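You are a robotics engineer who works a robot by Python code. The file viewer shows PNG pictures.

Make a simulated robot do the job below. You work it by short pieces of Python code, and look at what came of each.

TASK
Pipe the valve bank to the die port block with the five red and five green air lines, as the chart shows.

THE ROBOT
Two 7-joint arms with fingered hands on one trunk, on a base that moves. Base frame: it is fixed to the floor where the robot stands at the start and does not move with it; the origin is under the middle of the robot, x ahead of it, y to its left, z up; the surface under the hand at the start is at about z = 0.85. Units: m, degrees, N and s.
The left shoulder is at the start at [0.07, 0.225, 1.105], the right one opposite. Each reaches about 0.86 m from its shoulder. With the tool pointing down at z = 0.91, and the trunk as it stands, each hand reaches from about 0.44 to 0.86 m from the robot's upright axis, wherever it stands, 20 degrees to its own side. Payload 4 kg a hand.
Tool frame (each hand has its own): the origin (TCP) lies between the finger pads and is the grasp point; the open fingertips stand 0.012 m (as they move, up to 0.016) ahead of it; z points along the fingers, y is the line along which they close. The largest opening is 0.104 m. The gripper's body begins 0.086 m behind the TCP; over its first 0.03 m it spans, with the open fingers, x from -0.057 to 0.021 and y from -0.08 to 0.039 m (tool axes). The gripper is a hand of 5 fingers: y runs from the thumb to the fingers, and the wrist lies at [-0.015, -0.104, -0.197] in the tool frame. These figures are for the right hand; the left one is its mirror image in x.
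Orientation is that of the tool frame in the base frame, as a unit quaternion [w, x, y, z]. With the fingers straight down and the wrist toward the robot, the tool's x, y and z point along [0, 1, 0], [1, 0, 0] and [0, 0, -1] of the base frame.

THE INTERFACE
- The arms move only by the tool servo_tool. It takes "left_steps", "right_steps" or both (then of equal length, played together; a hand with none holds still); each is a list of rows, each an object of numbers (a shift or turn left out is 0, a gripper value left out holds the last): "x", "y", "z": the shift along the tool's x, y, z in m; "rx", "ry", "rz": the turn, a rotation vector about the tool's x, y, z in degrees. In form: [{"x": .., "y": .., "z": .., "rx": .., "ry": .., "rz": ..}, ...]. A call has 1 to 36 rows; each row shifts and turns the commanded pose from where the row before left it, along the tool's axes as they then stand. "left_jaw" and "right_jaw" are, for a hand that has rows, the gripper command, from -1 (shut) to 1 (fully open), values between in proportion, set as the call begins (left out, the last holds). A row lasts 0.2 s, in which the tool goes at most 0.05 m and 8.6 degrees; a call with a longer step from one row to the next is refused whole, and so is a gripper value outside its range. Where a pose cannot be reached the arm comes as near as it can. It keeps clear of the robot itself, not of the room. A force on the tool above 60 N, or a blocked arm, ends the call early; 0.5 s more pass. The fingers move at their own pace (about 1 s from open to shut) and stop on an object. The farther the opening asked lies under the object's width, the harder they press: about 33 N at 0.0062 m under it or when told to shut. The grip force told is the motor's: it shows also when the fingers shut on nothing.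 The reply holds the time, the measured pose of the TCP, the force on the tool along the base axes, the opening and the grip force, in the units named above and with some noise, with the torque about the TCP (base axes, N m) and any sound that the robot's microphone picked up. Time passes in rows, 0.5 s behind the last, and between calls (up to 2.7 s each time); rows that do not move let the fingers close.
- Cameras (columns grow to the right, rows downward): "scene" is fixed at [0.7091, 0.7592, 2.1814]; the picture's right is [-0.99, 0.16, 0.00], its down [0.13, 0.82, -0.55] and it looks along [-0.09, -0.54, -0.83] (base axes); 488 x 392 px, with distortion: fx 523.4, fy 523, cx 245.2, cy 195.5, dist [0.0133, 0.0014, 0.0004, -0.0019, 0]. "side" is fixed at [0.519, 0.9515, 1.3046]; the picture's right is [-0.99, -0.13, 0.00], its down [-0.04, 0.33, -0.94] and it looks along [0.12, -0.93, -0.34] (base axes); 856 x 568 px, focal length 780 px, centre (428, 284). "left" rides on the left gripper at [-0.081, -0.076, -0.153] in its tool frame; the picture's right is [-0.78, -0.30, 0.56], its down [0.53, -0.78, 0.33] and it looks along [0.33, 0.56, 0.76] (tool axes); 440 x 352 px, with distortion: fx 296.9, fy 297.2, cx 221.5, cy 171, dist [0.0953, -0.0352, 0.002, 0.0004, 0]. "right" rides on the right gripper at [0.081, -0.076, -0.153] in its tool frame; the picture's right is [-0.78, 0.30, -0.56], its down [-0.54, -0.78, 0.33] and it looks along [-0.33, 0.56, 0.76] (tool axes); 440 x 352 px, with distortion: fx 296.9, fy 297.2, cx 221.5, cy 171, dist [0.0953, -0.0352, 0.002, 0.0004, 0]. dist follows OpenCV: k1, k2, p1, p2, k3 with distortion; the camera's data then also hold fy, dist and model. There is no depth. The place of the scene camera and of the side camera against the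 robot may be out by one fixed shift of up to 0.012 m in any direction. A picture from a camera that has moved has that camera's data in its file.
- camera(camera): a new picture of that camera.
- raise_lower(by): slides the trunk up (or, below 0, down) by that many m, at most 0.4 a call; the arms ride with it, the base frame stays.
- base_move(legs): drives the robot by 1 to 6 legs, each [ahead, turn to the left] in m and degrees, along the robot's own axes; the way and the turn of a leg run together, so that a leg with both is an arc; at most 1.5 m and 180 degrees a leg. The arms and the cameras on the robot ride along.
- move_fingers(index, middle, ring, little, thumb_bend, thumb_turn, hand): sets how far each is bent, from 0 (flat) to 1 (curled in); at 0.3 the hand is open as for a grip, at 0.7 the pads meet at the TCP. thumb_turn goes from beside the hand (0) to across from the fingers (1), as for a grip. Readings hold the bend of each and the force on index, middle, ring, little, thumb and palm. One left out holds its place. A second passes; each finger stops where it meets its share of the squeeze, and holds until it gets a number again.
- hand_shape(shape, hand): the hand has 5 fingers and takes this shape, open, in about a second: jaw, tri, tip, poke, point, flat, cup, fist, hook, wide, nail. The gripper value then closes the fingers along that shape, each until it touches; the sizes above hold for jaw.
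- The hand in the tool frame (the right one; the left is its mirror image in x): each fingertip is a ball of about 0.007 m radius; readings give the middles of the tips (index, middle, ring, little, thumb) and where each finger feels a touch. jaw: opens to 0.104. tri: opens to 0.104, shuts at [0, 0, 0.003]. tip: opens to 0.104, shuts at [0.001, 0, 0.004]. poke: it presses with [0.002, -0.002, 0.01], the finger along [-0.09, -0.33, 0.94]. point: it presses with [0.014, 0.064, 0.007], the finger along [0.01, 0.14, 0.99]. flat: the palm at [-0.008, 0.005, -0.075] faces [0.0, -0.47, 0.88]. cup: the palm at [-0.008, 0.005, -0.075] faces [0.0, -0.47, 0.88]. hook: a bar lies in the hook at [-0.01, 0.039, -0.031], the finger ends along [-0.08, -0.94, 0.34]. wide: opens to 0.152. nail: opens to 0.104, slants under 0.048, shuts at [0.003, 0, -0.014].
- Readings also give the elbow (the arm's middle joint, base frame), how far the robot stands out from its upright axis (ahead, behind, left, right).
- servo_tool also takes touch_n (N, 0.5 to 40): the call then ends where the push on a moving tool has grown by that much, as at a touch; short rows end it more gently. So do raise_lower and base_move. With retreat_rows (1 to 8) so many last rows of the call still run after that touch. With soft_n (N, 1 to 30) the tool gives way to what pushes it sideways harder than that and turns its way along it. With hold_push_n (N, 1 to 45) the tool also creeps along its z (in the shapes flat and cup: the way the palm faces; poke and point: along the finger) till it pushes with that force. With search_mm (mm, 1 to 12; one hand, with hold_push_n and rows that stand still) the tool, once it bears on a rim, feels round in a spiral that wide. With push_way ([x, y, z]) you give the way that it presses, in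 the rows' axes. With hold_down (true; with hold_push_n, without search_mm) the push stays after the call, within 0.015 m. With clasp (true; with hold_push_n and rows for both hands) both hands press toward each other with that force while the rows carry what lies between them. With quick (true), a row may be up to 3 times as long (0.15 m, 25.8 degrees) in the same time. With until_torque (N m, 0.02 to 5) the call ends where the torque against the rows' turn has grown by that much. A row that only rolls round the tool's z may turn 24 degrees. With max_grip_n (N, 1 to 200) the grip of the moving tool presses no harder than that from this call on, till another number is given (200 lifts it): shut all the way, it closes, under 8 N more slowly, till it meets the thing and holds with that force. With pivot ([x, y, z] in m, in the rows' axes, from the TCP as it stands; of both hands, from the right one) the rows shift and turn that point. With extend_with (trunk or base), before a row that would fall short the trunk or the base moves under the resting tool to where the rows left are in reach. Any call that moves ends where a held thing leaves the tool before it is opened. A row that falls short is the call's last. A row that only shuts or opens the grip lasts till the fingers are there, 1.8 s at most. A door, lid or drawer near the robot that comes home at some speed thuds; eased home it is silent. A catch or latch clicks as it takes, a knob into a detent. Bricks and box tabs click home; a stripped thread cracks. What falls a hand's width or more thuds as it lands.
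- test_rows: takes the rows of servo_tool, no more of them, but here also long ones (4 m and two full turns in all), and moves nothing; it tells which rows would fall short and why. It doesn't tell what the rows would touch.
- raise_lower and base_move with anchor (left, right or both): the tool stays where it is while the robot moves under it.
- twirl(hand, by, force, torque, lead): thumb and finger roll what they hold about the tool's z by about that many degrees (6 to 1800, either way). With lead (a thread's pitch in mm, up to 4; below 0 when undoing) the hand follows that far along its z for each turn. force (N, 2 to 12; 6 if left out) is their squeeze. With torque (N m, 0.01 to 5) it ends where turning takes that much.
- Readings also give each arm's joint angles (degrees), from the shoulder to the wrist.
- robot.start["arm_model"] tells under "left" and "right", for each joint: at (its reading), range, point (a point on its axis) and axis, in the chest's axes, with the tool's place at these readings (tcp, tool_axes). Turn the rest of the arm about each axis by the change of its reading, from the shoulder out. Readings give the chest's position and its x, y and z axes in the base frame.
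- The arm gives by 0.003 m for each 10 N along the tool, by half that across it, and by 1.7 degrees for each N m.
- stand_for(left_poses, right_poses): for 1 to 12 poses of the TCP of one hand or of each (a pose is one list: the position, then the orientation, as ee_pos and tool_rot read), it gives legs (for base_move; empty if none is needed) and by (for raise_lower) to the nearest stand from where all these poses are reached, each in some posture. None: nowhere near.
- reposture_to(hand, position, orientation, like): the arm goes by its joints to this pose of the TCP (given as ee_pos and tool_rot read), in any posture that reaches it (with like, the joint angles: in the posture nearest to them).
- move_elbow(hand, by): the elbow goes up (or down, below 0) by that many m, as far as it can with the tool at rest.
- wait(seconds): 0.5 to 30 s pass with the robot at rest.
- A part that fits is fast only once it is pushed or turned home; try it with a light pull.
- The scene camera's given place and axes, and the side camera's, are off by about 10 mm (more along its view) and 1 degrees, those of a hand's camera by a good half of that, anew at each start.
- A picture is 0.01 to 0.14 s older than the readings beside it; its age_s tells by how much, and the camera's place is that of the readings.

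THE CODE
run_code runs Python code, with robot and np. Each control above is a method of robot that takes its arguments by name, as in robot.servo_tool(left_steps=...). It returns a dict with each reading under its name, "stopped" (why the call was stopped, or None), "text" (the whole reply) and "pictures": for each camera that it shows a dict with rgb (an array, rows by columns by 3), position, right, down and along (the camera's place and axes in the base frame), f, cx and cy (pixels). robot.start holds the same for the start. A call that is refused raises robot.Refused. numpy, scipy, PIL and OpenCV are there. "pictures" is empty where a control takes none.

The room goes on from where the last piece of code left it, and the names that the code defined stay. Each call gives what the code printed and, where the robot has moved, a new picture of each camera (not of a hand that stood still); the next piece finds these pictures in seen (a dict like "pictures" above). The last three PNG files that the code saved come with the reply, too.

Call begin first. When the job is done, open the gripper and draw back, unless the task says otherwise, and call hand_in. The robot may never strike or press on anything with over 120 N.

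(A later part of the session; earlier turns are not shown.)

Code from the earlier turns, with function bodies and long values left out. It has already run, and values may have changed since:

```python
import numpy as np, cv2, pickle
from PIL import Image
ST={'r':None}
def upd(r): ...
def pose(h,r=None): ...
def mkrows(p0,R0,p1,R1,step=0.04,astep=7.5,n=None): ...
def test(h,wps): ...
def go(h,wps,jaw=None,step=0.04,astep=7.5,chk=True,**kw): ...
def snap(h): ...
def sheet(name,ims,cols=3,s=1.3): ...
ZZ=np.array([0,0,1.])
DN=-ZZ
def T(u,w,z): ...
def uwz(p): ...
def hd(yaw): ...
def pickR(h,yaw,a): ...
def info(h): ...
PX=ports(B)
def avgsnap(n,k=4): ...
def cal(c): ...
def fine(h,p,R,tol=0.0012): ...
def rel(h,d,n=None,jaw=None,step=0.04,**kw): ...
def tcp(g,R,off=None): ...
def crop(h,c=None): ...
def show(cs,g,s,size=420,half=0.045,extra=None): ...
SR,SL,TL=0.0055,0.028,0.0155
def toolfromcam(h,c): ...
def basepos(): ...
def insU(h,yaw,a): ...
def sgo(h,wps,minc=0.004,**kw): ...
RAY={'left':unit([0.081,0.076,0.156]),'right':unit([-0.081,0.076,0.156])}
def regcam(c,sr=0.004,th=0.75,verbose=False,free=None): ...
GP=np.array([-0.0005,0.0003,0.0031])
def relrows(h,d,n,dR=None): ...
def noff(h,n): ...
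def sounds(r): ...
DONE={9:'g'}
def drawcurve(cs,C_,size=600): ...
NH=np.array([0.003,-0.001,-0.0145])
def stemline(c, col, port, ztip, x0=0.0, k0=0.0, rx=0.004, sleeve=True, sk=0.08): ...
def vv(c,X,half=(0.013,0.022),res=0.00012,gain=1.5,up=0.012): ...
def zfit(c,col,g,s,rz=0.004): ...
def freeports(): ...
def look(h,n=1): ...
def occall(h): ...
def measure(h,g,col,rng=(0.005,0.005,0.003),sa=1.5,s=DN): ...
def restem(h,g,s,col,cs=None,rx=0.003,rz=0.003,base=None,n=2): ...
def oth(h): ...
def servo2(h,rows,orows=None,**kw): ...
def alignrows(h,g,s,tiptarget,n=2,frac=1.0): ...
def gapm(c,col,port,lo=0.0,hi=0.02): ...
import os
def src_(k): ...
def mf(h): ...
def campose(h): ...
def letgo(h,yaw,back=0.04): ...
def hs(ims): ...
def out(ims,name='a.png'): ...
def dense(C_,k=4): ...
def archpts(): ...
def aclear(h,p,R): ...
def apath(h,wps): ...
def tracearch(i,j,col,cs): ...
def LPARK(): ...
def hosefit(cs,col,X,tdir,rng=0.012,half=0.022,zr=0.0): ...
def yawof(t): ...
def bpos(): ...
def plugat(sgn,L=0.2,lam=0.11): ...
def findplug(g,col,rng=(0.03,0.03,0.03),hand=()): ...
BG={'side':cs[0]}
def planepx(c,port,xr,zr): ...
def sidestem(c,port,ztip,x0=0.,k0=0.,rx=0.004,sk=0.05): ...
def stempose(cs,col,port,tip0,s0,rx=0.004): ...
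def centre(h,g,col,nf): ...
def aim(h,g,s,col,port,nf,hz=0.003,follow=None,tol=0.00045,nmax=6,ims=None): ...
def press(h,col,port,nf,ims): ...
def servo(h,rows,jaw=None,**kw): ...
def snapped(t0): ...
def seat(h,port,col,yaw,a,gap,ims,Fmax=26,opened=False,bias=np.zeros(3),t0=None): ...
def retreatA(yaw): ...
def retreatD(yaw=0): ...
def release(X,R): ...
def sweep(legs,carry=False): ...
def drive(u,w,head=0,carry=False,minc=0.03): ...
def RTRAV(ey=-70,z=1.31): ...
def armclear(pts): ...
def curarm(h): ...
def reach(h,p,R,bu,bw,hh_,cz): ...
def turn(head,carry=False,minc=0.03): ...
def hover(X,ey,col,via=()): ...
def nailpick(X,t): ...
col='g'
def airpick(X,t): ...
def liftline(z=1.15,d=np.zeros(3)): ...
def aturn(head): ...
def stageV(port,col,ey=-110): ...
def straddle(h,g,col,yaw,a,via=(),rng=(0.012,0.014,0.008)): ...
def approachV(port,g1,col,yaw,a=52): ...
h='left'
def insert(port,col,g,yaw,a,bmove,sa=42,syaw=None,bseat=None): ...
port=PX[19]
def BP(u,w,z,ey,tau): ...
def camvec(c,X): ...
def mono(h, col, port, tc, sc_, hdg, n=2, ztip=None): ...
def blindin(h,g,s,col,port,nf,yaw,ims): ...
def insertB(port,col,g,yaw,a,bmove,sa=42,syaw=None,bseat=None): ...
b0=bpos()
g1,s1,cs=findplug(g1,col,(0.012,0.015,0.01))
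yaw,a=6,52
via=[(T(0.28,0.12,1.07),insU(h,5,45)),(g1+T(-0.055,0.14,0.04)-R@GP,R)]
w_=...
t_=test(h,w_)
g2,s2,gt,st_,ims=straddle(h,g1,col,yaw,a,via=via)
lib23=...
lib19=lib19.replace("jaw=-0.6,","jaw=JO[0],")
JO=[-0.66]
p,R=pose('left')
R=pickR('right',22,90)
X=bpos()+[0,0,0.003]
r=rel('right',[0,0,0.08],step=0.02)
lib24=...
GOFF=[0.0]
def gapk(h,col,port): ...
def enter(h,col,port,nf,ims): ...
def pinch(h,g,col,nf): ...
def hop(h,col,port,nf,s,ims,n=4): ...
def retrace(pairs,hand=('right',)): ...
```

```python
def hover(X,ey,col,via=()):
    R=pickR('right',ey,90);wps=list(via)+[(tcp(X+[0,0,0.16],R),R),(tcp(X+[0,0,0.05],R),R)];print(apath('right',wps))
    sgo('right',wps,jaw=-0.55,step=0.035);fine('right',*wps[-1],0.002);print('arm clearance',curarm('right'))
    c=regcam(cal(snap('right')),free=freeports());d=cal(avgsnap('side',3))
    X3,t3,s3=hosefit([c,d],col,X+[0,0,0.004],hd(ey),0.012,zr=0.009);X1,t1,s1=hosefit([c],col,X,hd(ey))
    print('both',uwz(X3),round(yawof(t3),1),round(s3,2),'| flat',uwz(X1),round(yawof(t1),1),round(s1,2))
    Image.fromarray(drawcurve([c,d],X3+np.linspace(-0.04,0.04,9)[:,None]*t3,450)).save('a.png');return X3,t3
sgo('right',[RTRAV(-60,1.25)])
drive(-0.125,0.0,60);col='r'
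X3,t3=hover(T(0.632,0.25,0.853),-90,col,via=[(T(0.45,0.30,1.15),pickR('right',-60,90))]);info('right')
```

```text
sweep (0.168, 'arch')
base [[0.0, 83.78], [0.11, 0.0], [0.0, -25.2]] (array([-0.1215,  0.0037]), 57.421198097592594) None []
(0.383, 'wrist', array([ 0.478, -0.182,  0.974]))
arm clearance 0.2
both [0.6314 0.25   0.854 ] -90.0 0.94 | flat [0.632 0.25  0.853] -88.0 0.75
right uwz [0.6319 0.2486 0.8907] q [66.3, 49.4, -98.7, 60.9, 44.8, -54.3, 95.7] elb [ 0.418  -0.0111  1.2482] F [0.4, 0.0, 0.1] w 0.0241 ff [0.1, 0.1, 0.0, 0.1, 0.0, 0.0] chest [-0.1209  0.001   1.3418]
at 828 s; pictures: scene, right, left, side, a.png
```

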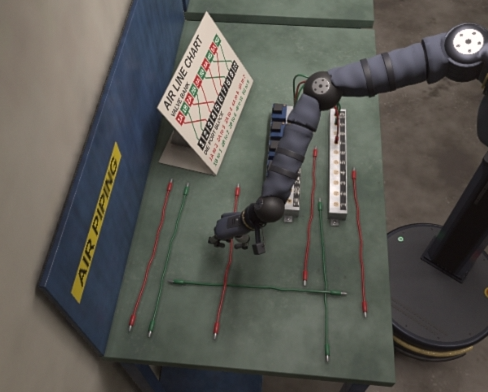

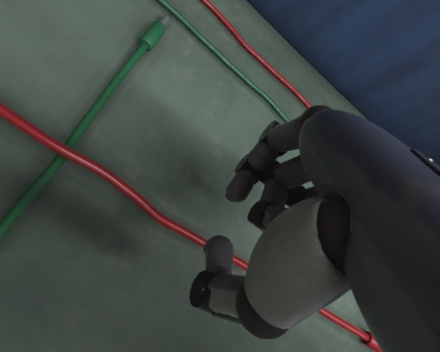

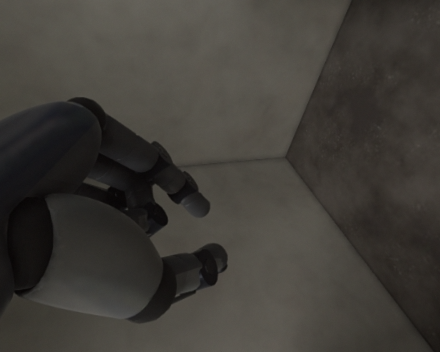

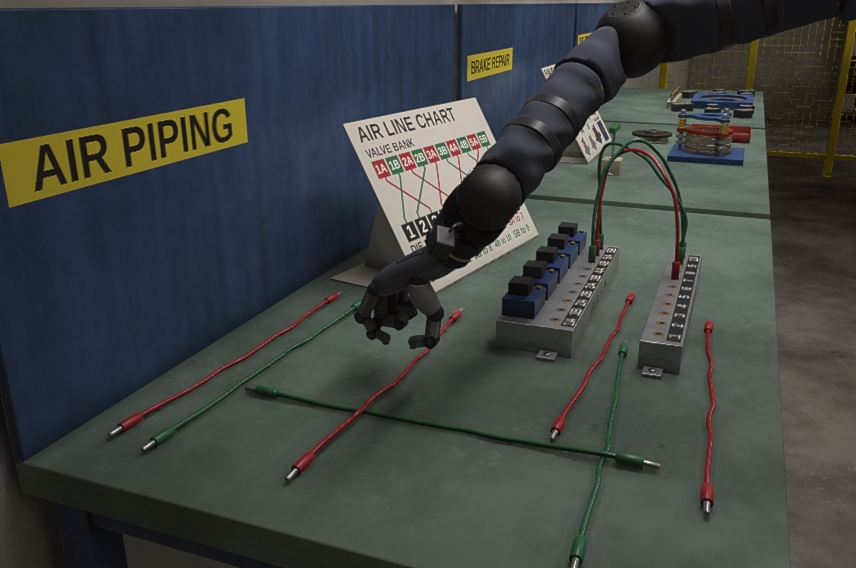

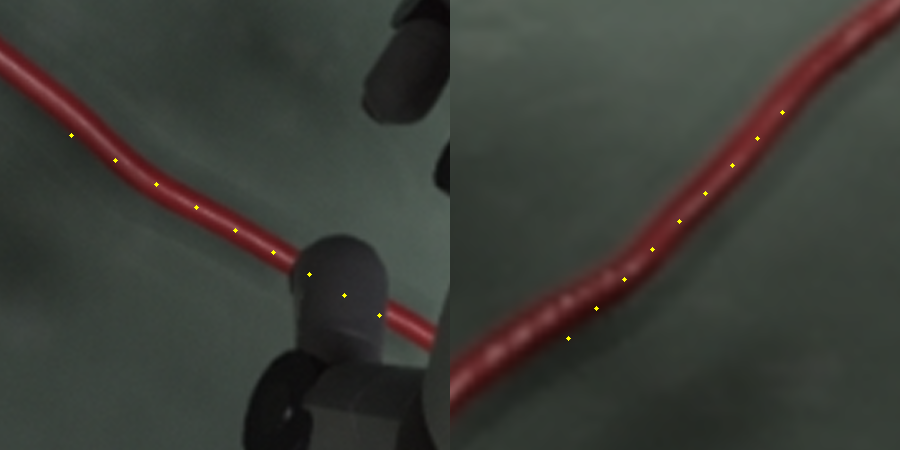

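```python
nailpick(X3,t3)
```

```text
STOPPED: stopped in row 6 (right hand): the force on the tool changed by as much as was asked; the comma
down [0.6297 0.2521 0.8589] [-0.27 -0.18  2.75]
0.0 [ 0.02 -0.24 -0.09] []
at 837 s; pictures: scene, right, side, a.png
```

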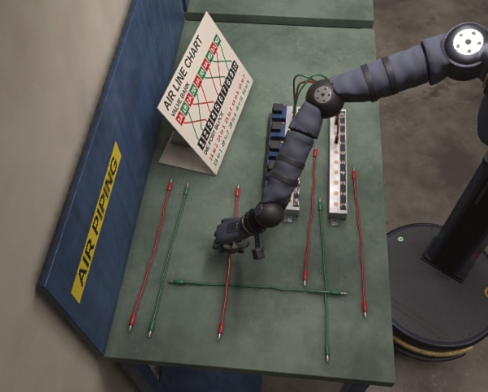

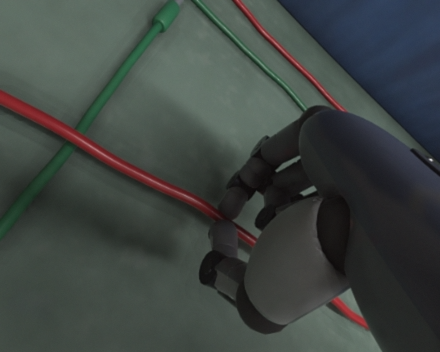

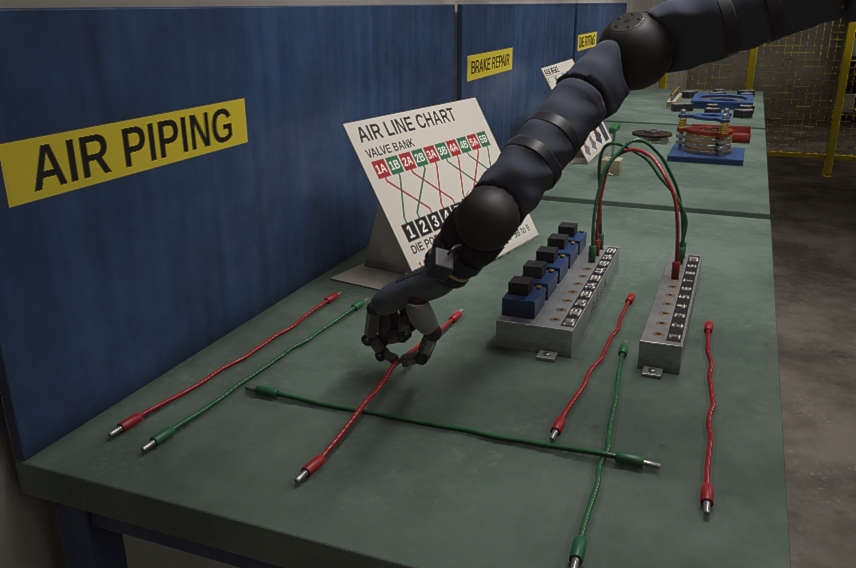

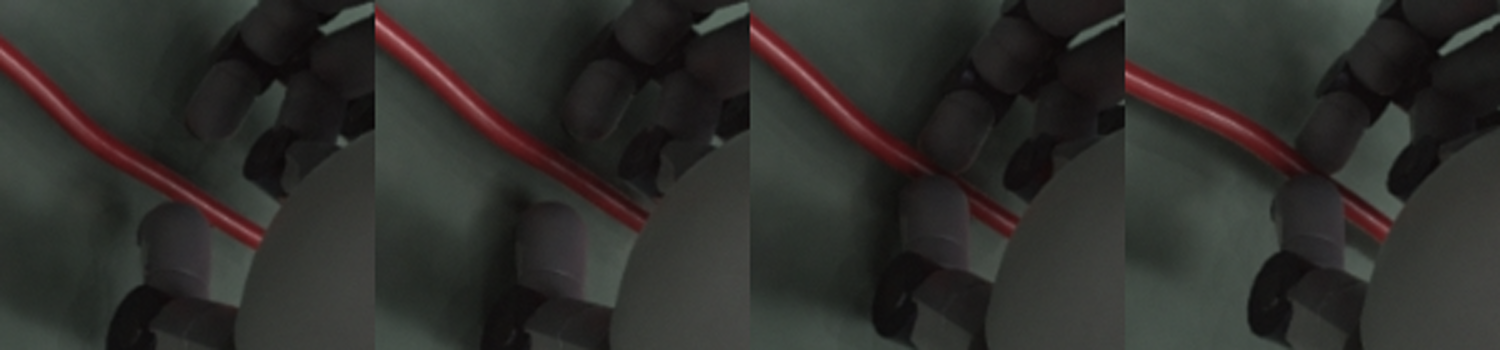

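```python
ims=[crop('right')];r=rel('right',[0,0,0.07],step=0.012);ims.append(crop('right'))
r=rel('right',[0,0,0.09],step=0.012);ims.append(crop('right'));upd(robot.wait(seconds=3));ims.append(crop('right'));sheet('b.png',ims,4,2.5)
```

```text
at 845 s; pictures: scene, right, side, b.png
```

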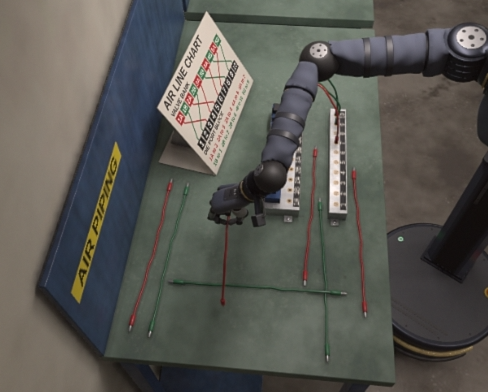

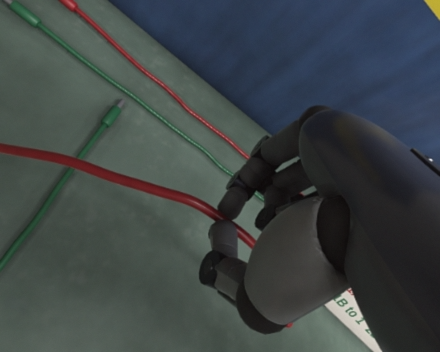

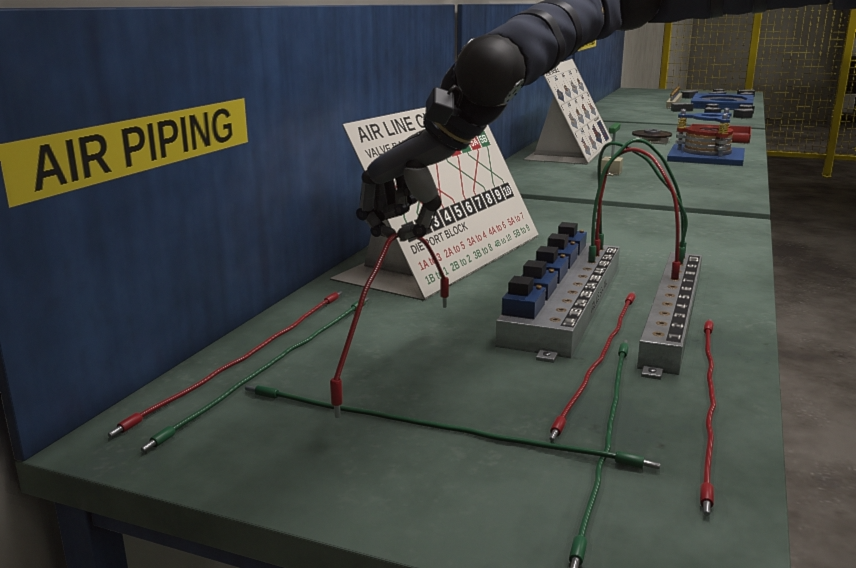

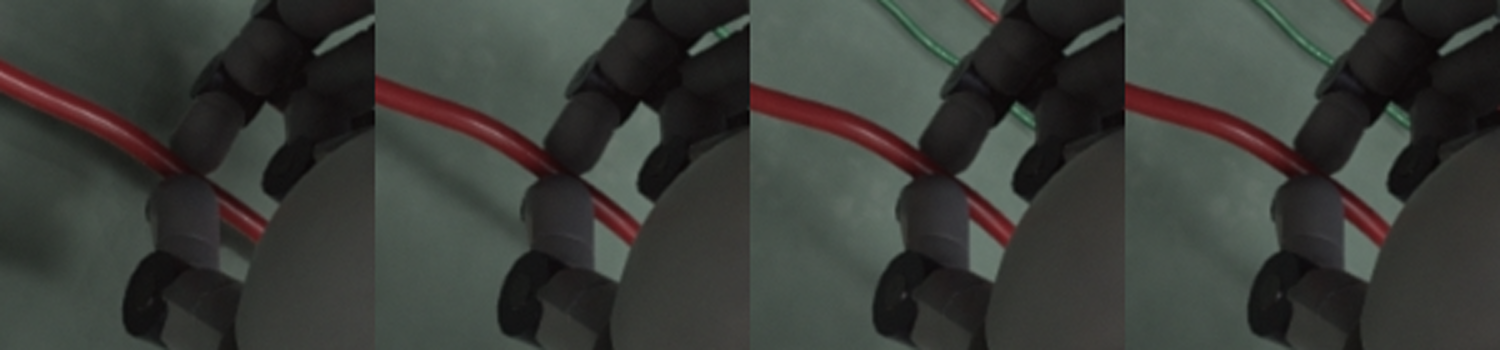

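```python
R=pickR('right',-70,90);sgo('right',[(tcp(T(0.60,0.22,1.15),R,NH),R),(tcp(T(0.50,0.15,1.17),R,NH),R)],step=0.012,astep=3)
aturn(0);port=PX[6];g1,s1=stageV(port,col);info('right')
```

```text
aturn (array([-0.1212,  0.0011]), 0.42119809759259397) None [] [0.5009 0.1514 1.1686] 0.237
(0.198, 'lpip', array([ 0.468, -0.205,  1.041]))
1 [0.5759 0.1857 1.0613] [0.5809 0.1942 1.0803] 1.21 [ 0.0646  0.1728 -0.0729] chord 0.194
-1 [ 0.4768 -0.0876  0.976 ] [ 0.4733 -0.0986  0.9885] 1.04 [-0.043  -0.12   -0.1647] chord 0.197
right uwz [0.5184 0.0242 1.1388] q [79.3, 19.6, -81.2, 90.3, 41.4, -74.1, 101.9] elb [ 0.2612 -0.3135  1.2885] F [-1.0, -0.5, -1.1] w 0.0 ff [0.0, 0.0, 0.0, 0.0, 0.0, 0.0] chest [-0.1205  0.0021  1.3431]
at 867 s; pictures: scene, right, left, side, a.png
```

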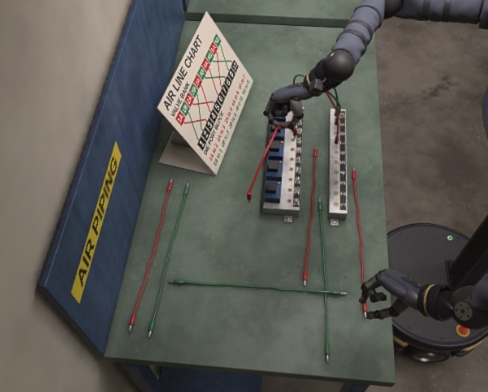

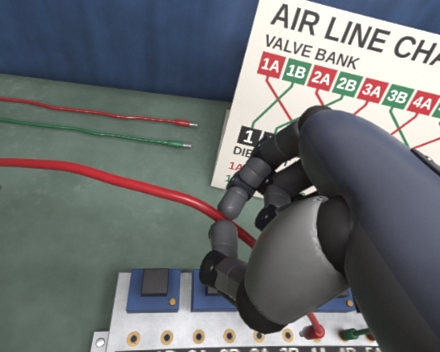

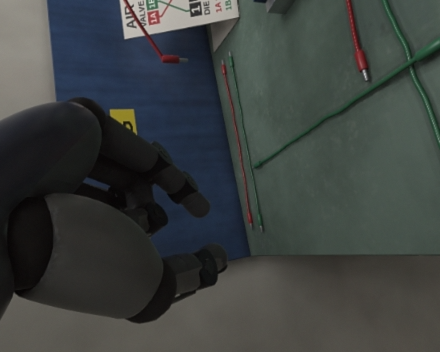

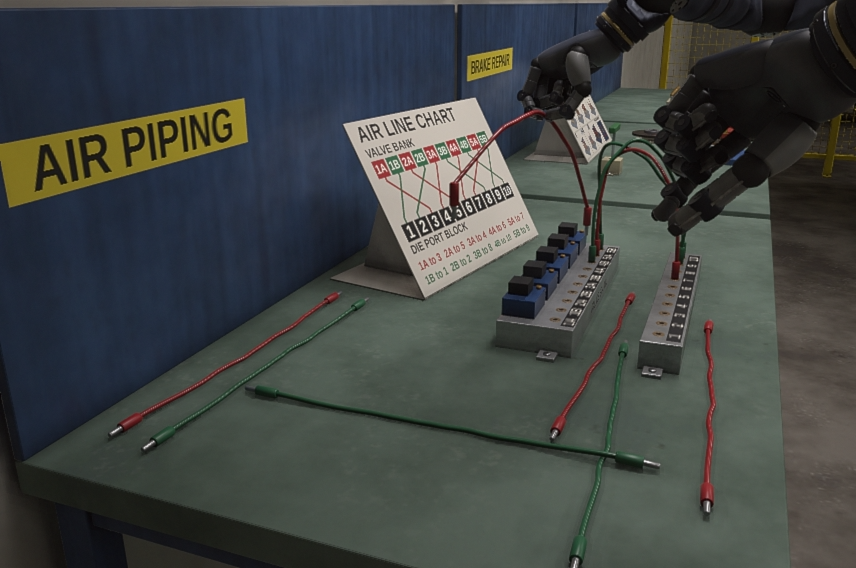

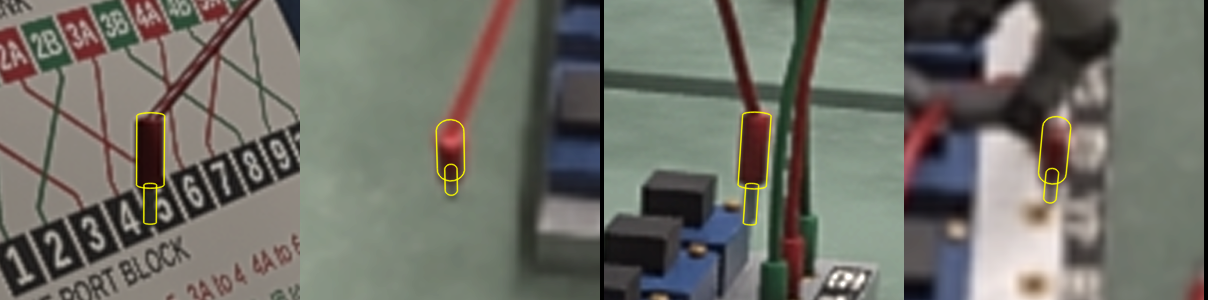

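```python
JO[0]=-0.6;h='left';yaw,a=-24,51
g2,s2,gt,st_,ims=approachV(port,g1,col,yaw,a);out(ims,'c.png')
ok,gap=insert(port,col,g2,yaw,a,lambda e:e+T(-0.003,-0.012,-0.008),syaw=-27)
```

```text
arch clearance (0.014, 'rpip', array([ 0.478, -0.183,  0.977]))
  t 877.5 sleeve [ 0.4771 -0.1348  0.9417] [-0.0207  0.0291] tool [0.0182 0.0152 0.0372] 0.43 [129, 46] 1.21
  restem [ 0.4776 -0.1351  0.9421] [(0.9, -0.03, 4.129), (0.7, -0.01, 0.048)]
  t 879.8 sleeve [ 0.4777 -0.1358  0.9412] [-0.0017 -0.0113] n,y,s: 0.0011 0.0009 -0.0009 [(-0.6, 0.01, 3.444), (-0.1, 0.0, 0.054)]
  t 880.1 sleeve [ 0.4777 -0.1358  0.9413] [-0.0017 -0.0113] n,y,s: -0.0001 0.0015 -0.0000 [(-0.25, 0.01, 3.436), (-0.1, 0.0, 0.056)]
  t 880.9 sleeve [ 0.4765 -0.1344  0.9414] [0.032  0.0084] n,y,s: -0.0017 -0.0009 0.0002 [(0.85, -0.03, 3.517), (-0.0, -0.05, 0.062)]
  t 881.2 sleeve [ 0.478  -0.1361  0.9409] [-0.0034 -0.0226] n,y,s: 0.0014 0.0006 0.0009 [(-0.5, 0.02, 3.508), (1.0, 0.01, 0.048)]
  pinched t 883.4 [4.6, 0.1, 0.0, 0.0, 4.7, 0.0] 0.0068 noff 0.0015 [ 0.4781 -0.1349  0.941 ] [0.0402 0.0647] [(3.05, -0.07, 2.472), (1.8, -0.05, 0.03)] goff -0.0006
  t 884.7 tip [0.3  0.04 3.43] s [0.008 0.013] noff 0.001 [(0.25, -0.01, 2.654), (0.3, -0.01, 0.045)]
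  clear (0.028, 'die', 'cam') (0.008, 'rpip', array([ 0.478, -0.181,  0.968]))
STOPPED: stopped in row 8 (left hand): the force on the tool changed by as much as was asked; the comman
  enter t 887.9 gap 0.0107 est 0.0109 [0.7 0.1 0.7] 0.0012
  press 889.5 gap 0.0109 [-0.1   0.27  3.67] [12.6, 0.0, 0.1, 0.0, 13.0, 0.0] 0.0003 []
  press 890.2 gap 0.0071 [0.19 0.8  3.38] [12.5, 0.1, 0.0, 0.0, 13.1, 0.0] -0.0 []
  press 890.9 gap 0.0061 [0.21 0.23 6.42] [11.9, 0.1, 0.0, 0.0, 12.5, 0.0] -0.0003 []
  shoulder err [-0.2 -0.5 -0.3] shut [1.1, 0.0, 0.1, 0.0, 0.4, 0.1] 0.0 [-0.08  0.7   0.98] noff 0.0008
   896.0 [-0.3 -0.  38.4] gap 0.0063 [0.1 1.1 7.4] [1.9, 0.0, 0.1, 0.0, 1.4, 0.0] 0.0 []
   896.7 [-0.3  0.1 37.1] gap 0.0058 [-0.4  2.4 12.9] [3.0, 0.0, 0.0, 0.1, 2.6, 0.1] 0.0 []
   897.4 [-0.5  0.2 36. ] gap 0.0049 [-0.3  2.6 15. ] [3.7, 0.0, 0.1, 0.0, 3.3, 0.0] 0.0 []
   898.1 [-0.7  0.2 34.8] gap 0.0046 [-1.3  3.5 18.9] [5.8, 0.1, 0.0, 0.1, 4.1, 0.1] 0.0 []
   898.8 [-0.3  1.  30.9] gap 0.0006 [-1.   3.2 17.2] [6.4, 0.1, 0.0, 0.0, 2.2, 0.0] 0.0 ['heard: snap']
  seat True gap -0.0013
at 902 s; pictures: scene, right, left, side, c.png, b.png, a.png
```

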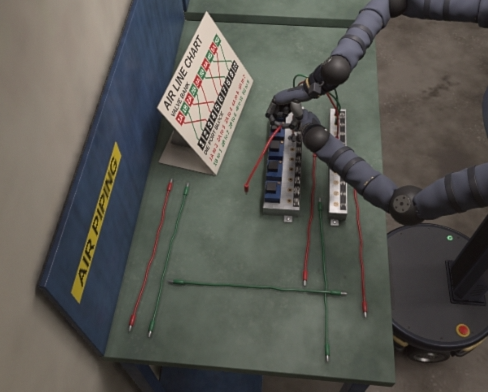

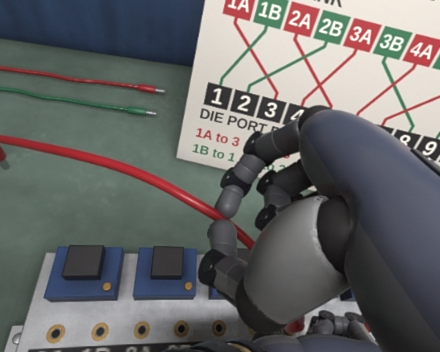

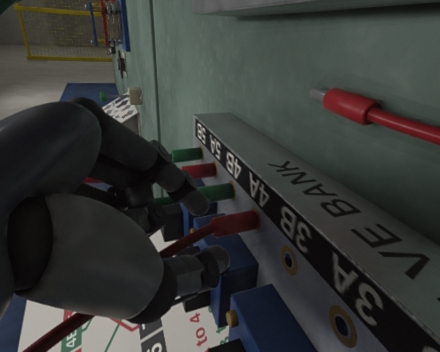

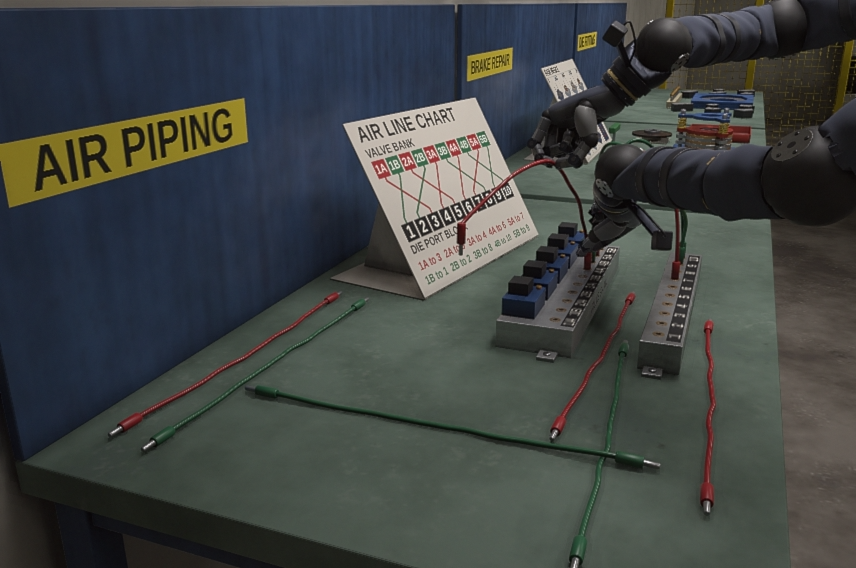

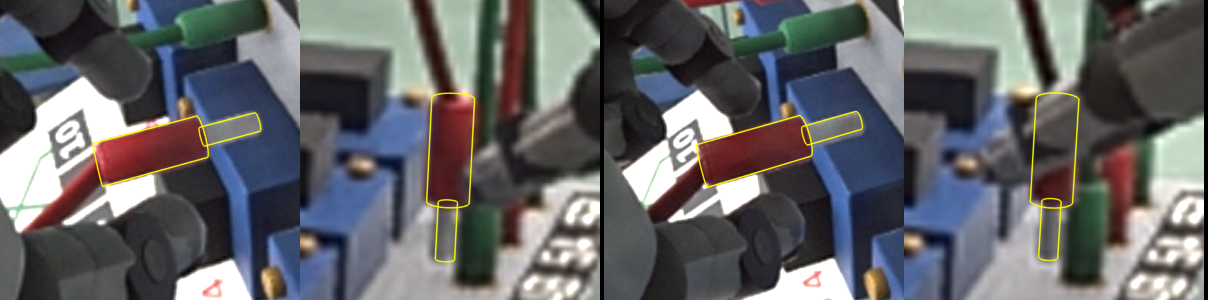

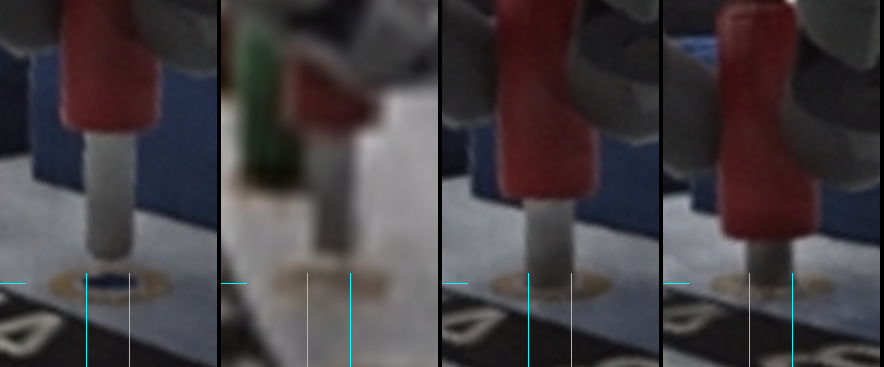

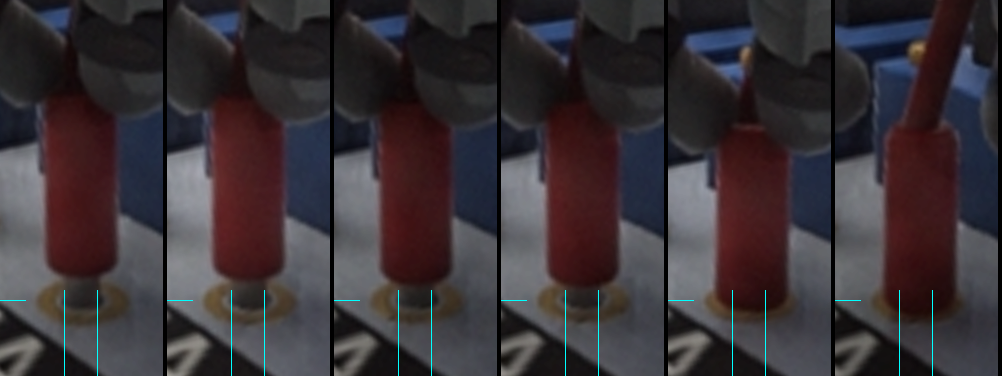

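```python
DONE[6]='r'
def LPARK():
    b,th=basepos();return T(b[0]+0.42,b[1]+0.50,1.21),insU('left',25,40)
retreatA(-27);BG['side']=cal(avgsnap('side',4));port=PX[15]
def stageD(wps,col,port):
    print(apath('right',wps));sgo('right',wps,step=0.009,astep=3,touch_n=5);upd(robot.wait(seconds=2.5))
    g0=plugat(1,0.205,0.125);g1,s1,cs=findplug(g0,col,(0.03,0.05,0.03));print('B',uwz(bpos()),uwz(g0),uwz(g1),round(s1,2),'rel port',uwz(g1-port),'chord %.3f'%np.linalg.norm(g1+ZZ*0.014-bpos()));out([show(cs,g1,DN,400,0.10)]);return g1
g1=stageD([BP(0.49,-0.10,1.087,-60,20),BP(0.47,-0.125,1.082,-15,8),BP(0.472,-0.13,1.08,0,-8)],col,port)
```

```text
(0.052, 'tip_', array([ 0.466, -0.208,  1.046]))
B [ 0.4707 -0.1308  1.0799] [ 0.325  -0.1305  0.9314] [ 0.3225 -0.124   0.9364] 1.2 rel port [-0.0188 -0.016   0.0461] chord 0.197
at 921 s; pictures: scene, right, left, side, a.png
```

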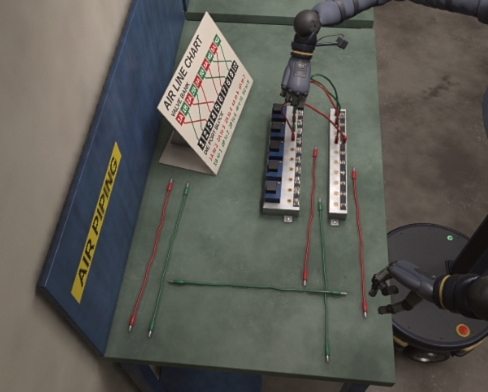

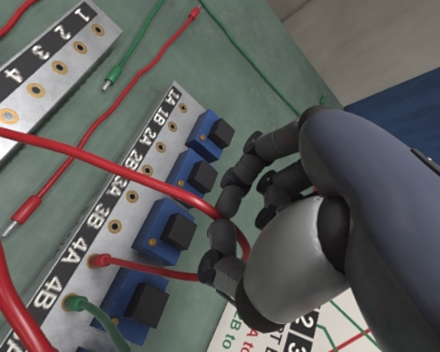

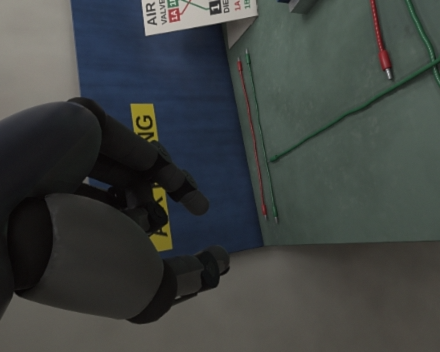

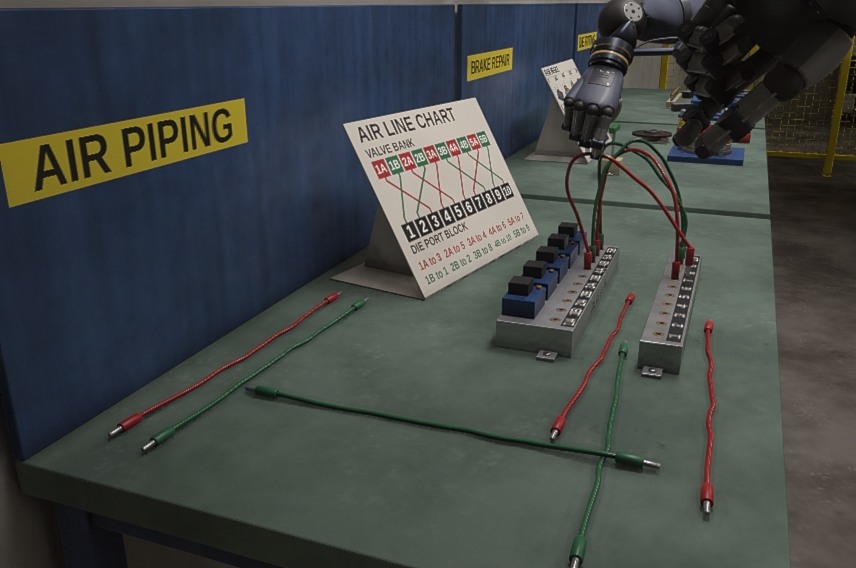

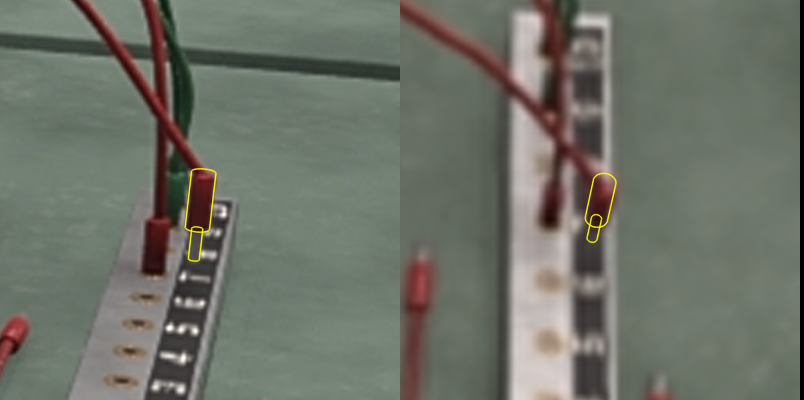

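```python
def approachD(g1,col,yaw=0,a=52):
    R=insU('left',yaw,a);b,_=basepos();via=[(T(b[0]+0.42,max(b[1]+0.25,uwz(g1)[1]+0.22),1.07),insU('left',5,45)),(g1+T(-0.05,0.12,0.04)-R@GP,R)]
    return straddle('left',g1,col,yaw,a,via=via)
d_=T(0,0.022,0.006);rel('right',d_,step=0.006);g1=g1+d_;yaw,a=0,52
g2,s2,gt,st_,ims=approachD(g1,col,yaw,a);out(ims,'c.png')
ok,gap=insert(port,col,g2,yaw,a,lambda e:T(-0.008,-0.004,-0.020),bseat=T(-0.010,0,0.002))
```

```text
arch clearance (0.027, 'rpip', array([ 0.348, -0.155,  0.978]))
  t 930.7 sleeve [ 0.3213 -0.0991  0.943 ] [0.0028 0.0026] tool [0.0172 0.0143 0.0397] 0.35 [131, 54] 1.29
  restem [ 0.3216 -0.0991  0.9433] [(0.1, 0.0, 4.804), (0.3, 0.0, 0.038)]
  t 932.9 sleeve [ 0.3216 -0.099   0.9434] [-0. -0.] n,y,s: -0.0005 0.0012 0.0004 [(0.1, 0.0, 4.322), (-0.0, 0.0, 0.042)]
  pinched t 934.9 [4.5, 0.0, 0.0, 0.1, 4.8, 0.0] 0.0074 noff -0.0002 [ 0.3207 -0.0978  0.943 ] [-0.0277  0.0632] [(2.05, -0.05, 3.637), (-1.6, 0.03, 0.042)] goff -0.0007
  t 936.3 tip [-0.1  -0.07  3.22] s [-0.005  0.033] noff -0.0015 [(-0.1, -0.03, 3.667), (-0.1, 0.0, 0.053)]
  clear (0.0277, 'die', 'ipip') (0.009, 'rpip', array([ 0.346, -0.155,  0.965]))
STOPPED: stopped in row 9 (left hand): the force on the tool changed by as much as was asked; the comman
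  enter t 938.6 gap 0.0110 est 0.0105 [-0.3  0.1  1.2] -0.0013
  press 940.3 gap 0.0109 [-0.23  0.32  3.58] [10.9, 0.0, 0.0, 0.0, 12.0, 0.1] -0.0002 []
  press 941.0 gap 0.0072 [0.44 0.61 4.39] [11.5, 0.0, 0.1, 0.1, 13.2, 0.0] -0.0014 []
  press 941.7 gap 0.0065 [0.38 0.51 7.25] [11.6, 0.0, 0.1, 0.0, 13.2, 0.0] -0.0012 []
  shoulder err [-0.3 -0.6  0.2] shut [0.9, 0.1, 0.0, 0.1, 0.8, 0.1] 0.0004 [-0.16  0.19  0.73] noff 0.0
   947.8 [ 0.   0.2 38.2] gap 0.0066 [0.1 0.6 7.4] [1.6, 0.1, 0.1, 0.1, 2.5, 0.1] 0.0005 []
   948.5 [ 0.3  0.2 36.8] gap 0.0059 [-0.9  1.6 13.3] [2.8, 0.0, 0.1, 0.0, 4.5, 0.0] 0.0008 []
   949.2 [-0.3  0.7 35.1] gap 0.0046 [-0.5  1.1 13.7] [4.3, 0.0, 0.1, 0.0, 4.3, 0.0] 0.0008 []
   949.9 [-0.6  0.3 33.6] gap 0.0044 [-1.7  1.6 16.7] [6.4, 0.0, 0.0, 0.1, 6.3, 0.0] 0.001 []
   950.6 [-1.4  0.1 29.4] gap 0.0005 [-1.1  1.7 15. ] [7.2, 0.0, 0.0, 0.0, 5.1, 0.1] 0.0009 ['heard: snap']
  seat True gap -0.0005
at 952 s; pictures: scene, right, left, side, c.png, b.png, a.png
```

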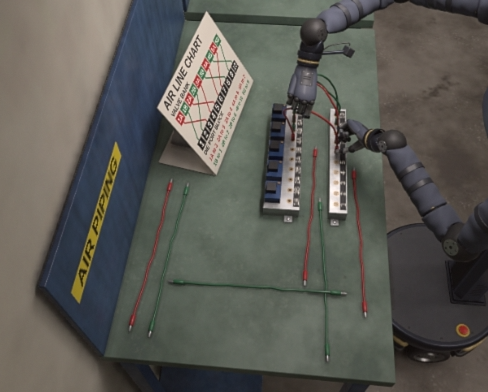

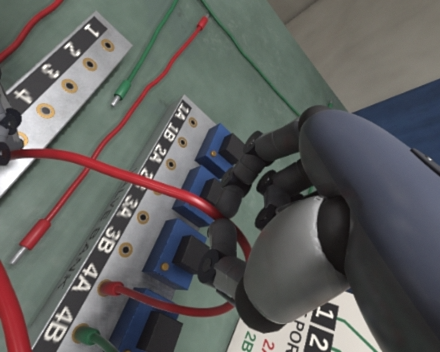

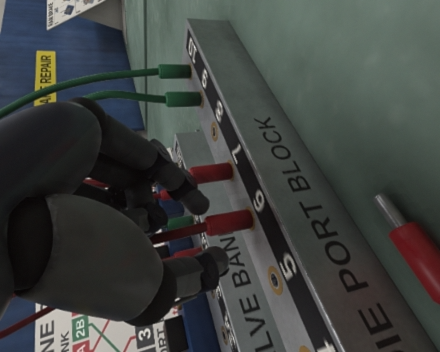

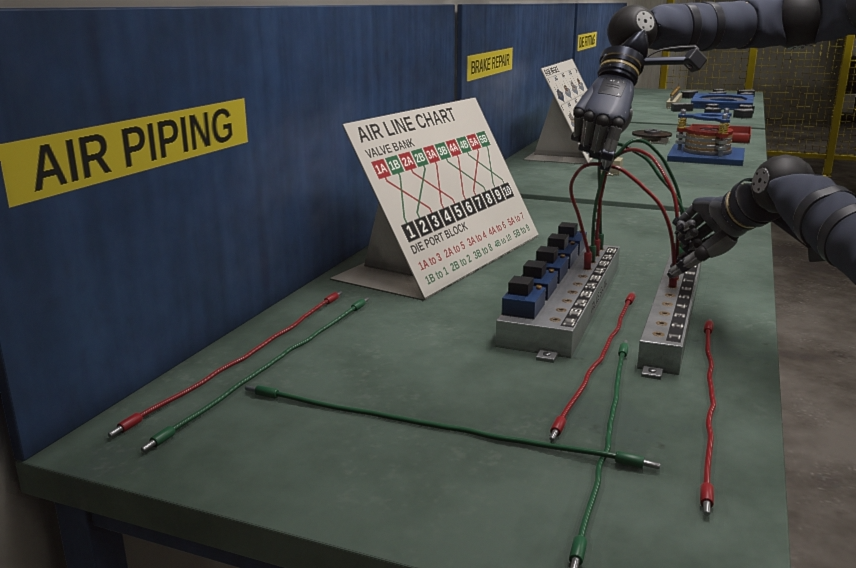

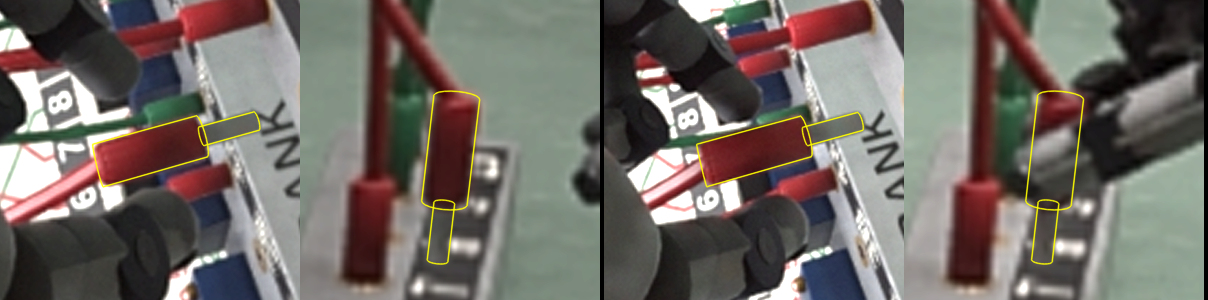

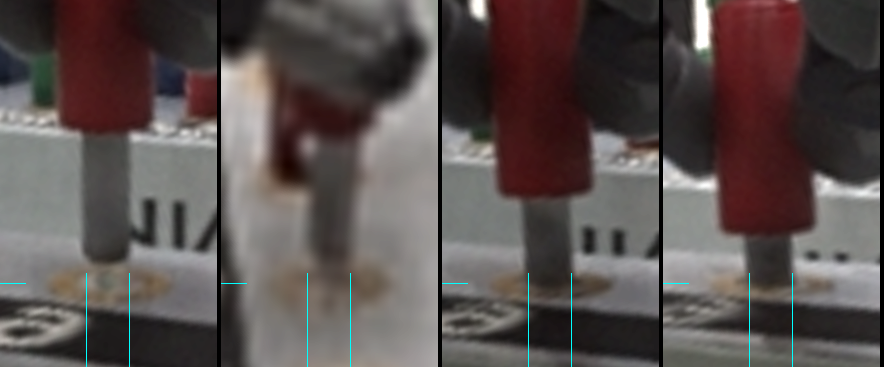

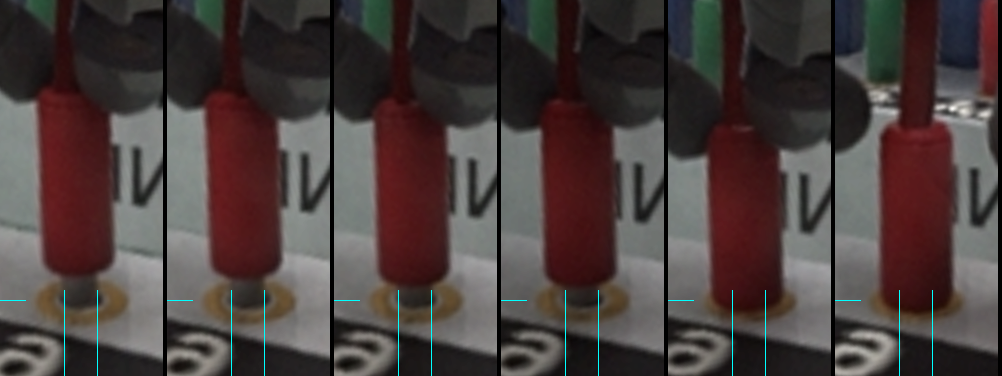

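```python
DONE[15]='r';retreatD()
R=pickR('right',-10,90);X=T(0.425,-0.148,1.070);print(aclear('right',tcp(X,R,NH),R))
release(X,R);upd(robot.wait(seconds=1));retrace([(6,15,'r')]);os.rename('a.png','b.png')
sgo('right',[RTRAV(-30,1.25)]);turn(68);col='g'
X3,t3=hover(T(0.55,0.341,0.853),0,col,via=[(T(0.42,0.40,1.15),pickR('right',15,90))])
```

```text
(0.023, 'tip_', array([ 0.404, -0.203,  1.069]))
B force [1.  0.2 1.3]
[0.4 0.  0.7] []
6 15 2.97 apex [ 0.44  -0.146  1.081]
turn (0.182, 'arch') (array([-0.1233,  0.0009]), 67.22119809759259) None []
(0.353, 'wrist', array([ 0.44 , -0.146,  1.081]))
arm clearance 0.152
both [0.55  0.341 0.854] 2.0 0.82 | flat [0.55   0.3413 0.853 ] 2.0 0.68
at 976 s; pictures: scene, right, left, side, b.png, a.png
```

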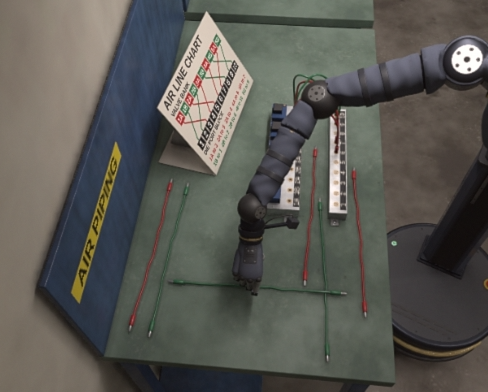

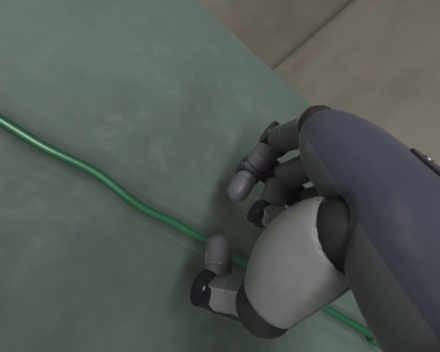

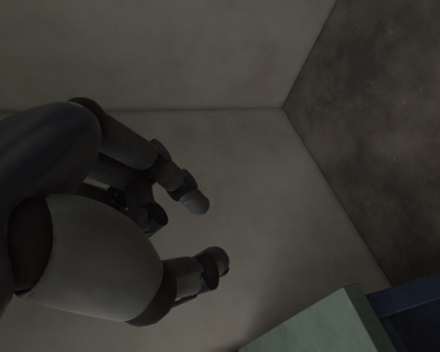

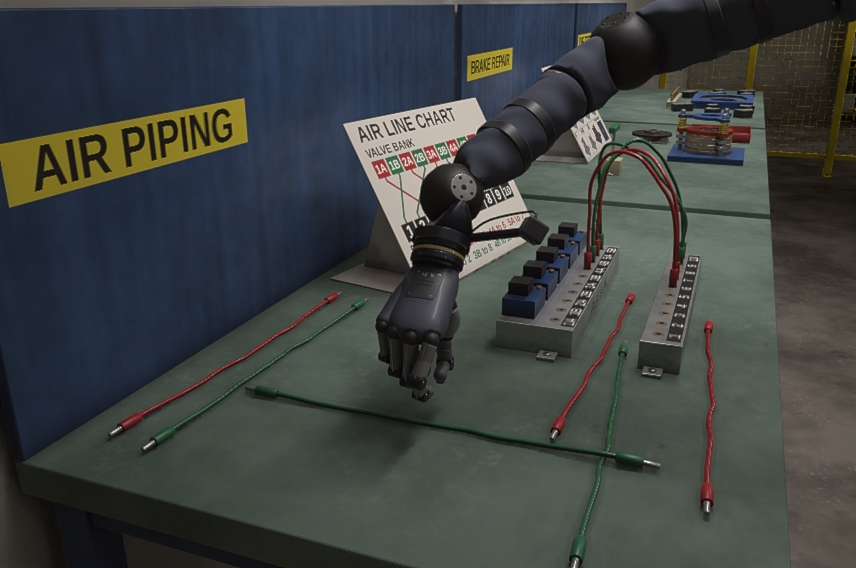

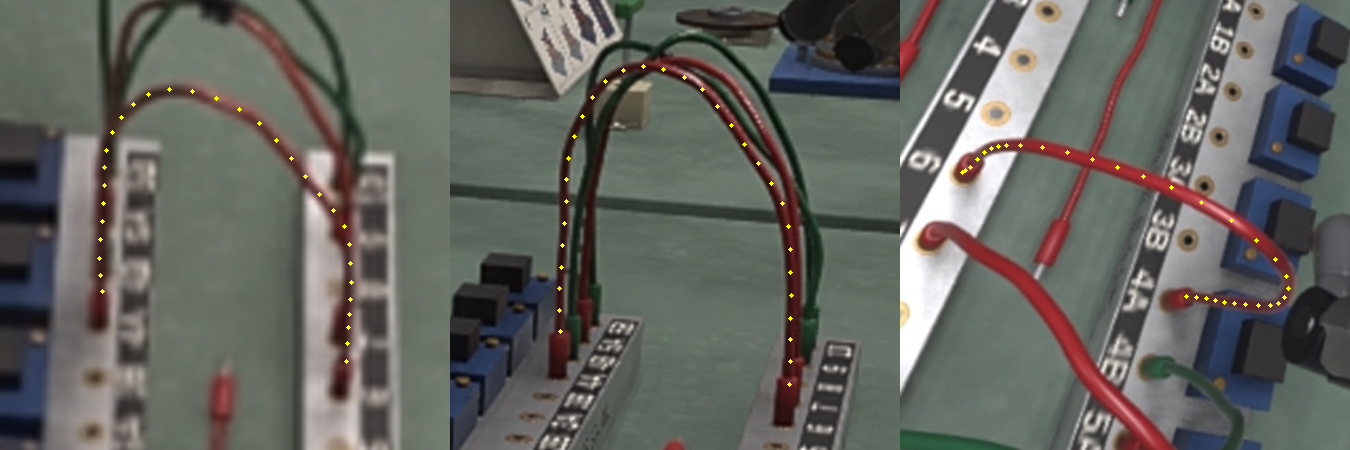

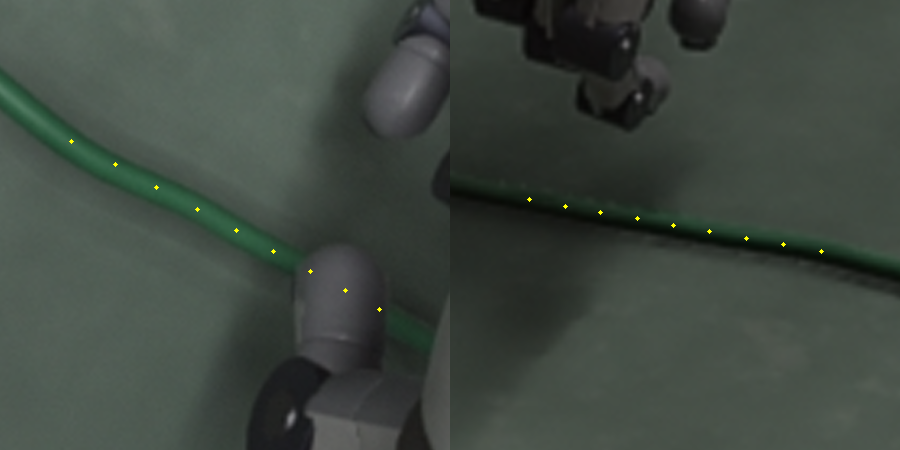

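```python
nailpick(X3,t3);r=rel('right',[0,0,0.06],step=0.012)
```

```text
STOPPED: stopped in row 7 (right hand): the force on the tool changed by as much as was asked; the comma
down [0.549  0.3418 0.8569] [ 0.1  -0.92  1.98]
0.0 [ 0.35  0.02 -0.47] []
at 986 s; pictures: scene, right, side, a.png
```

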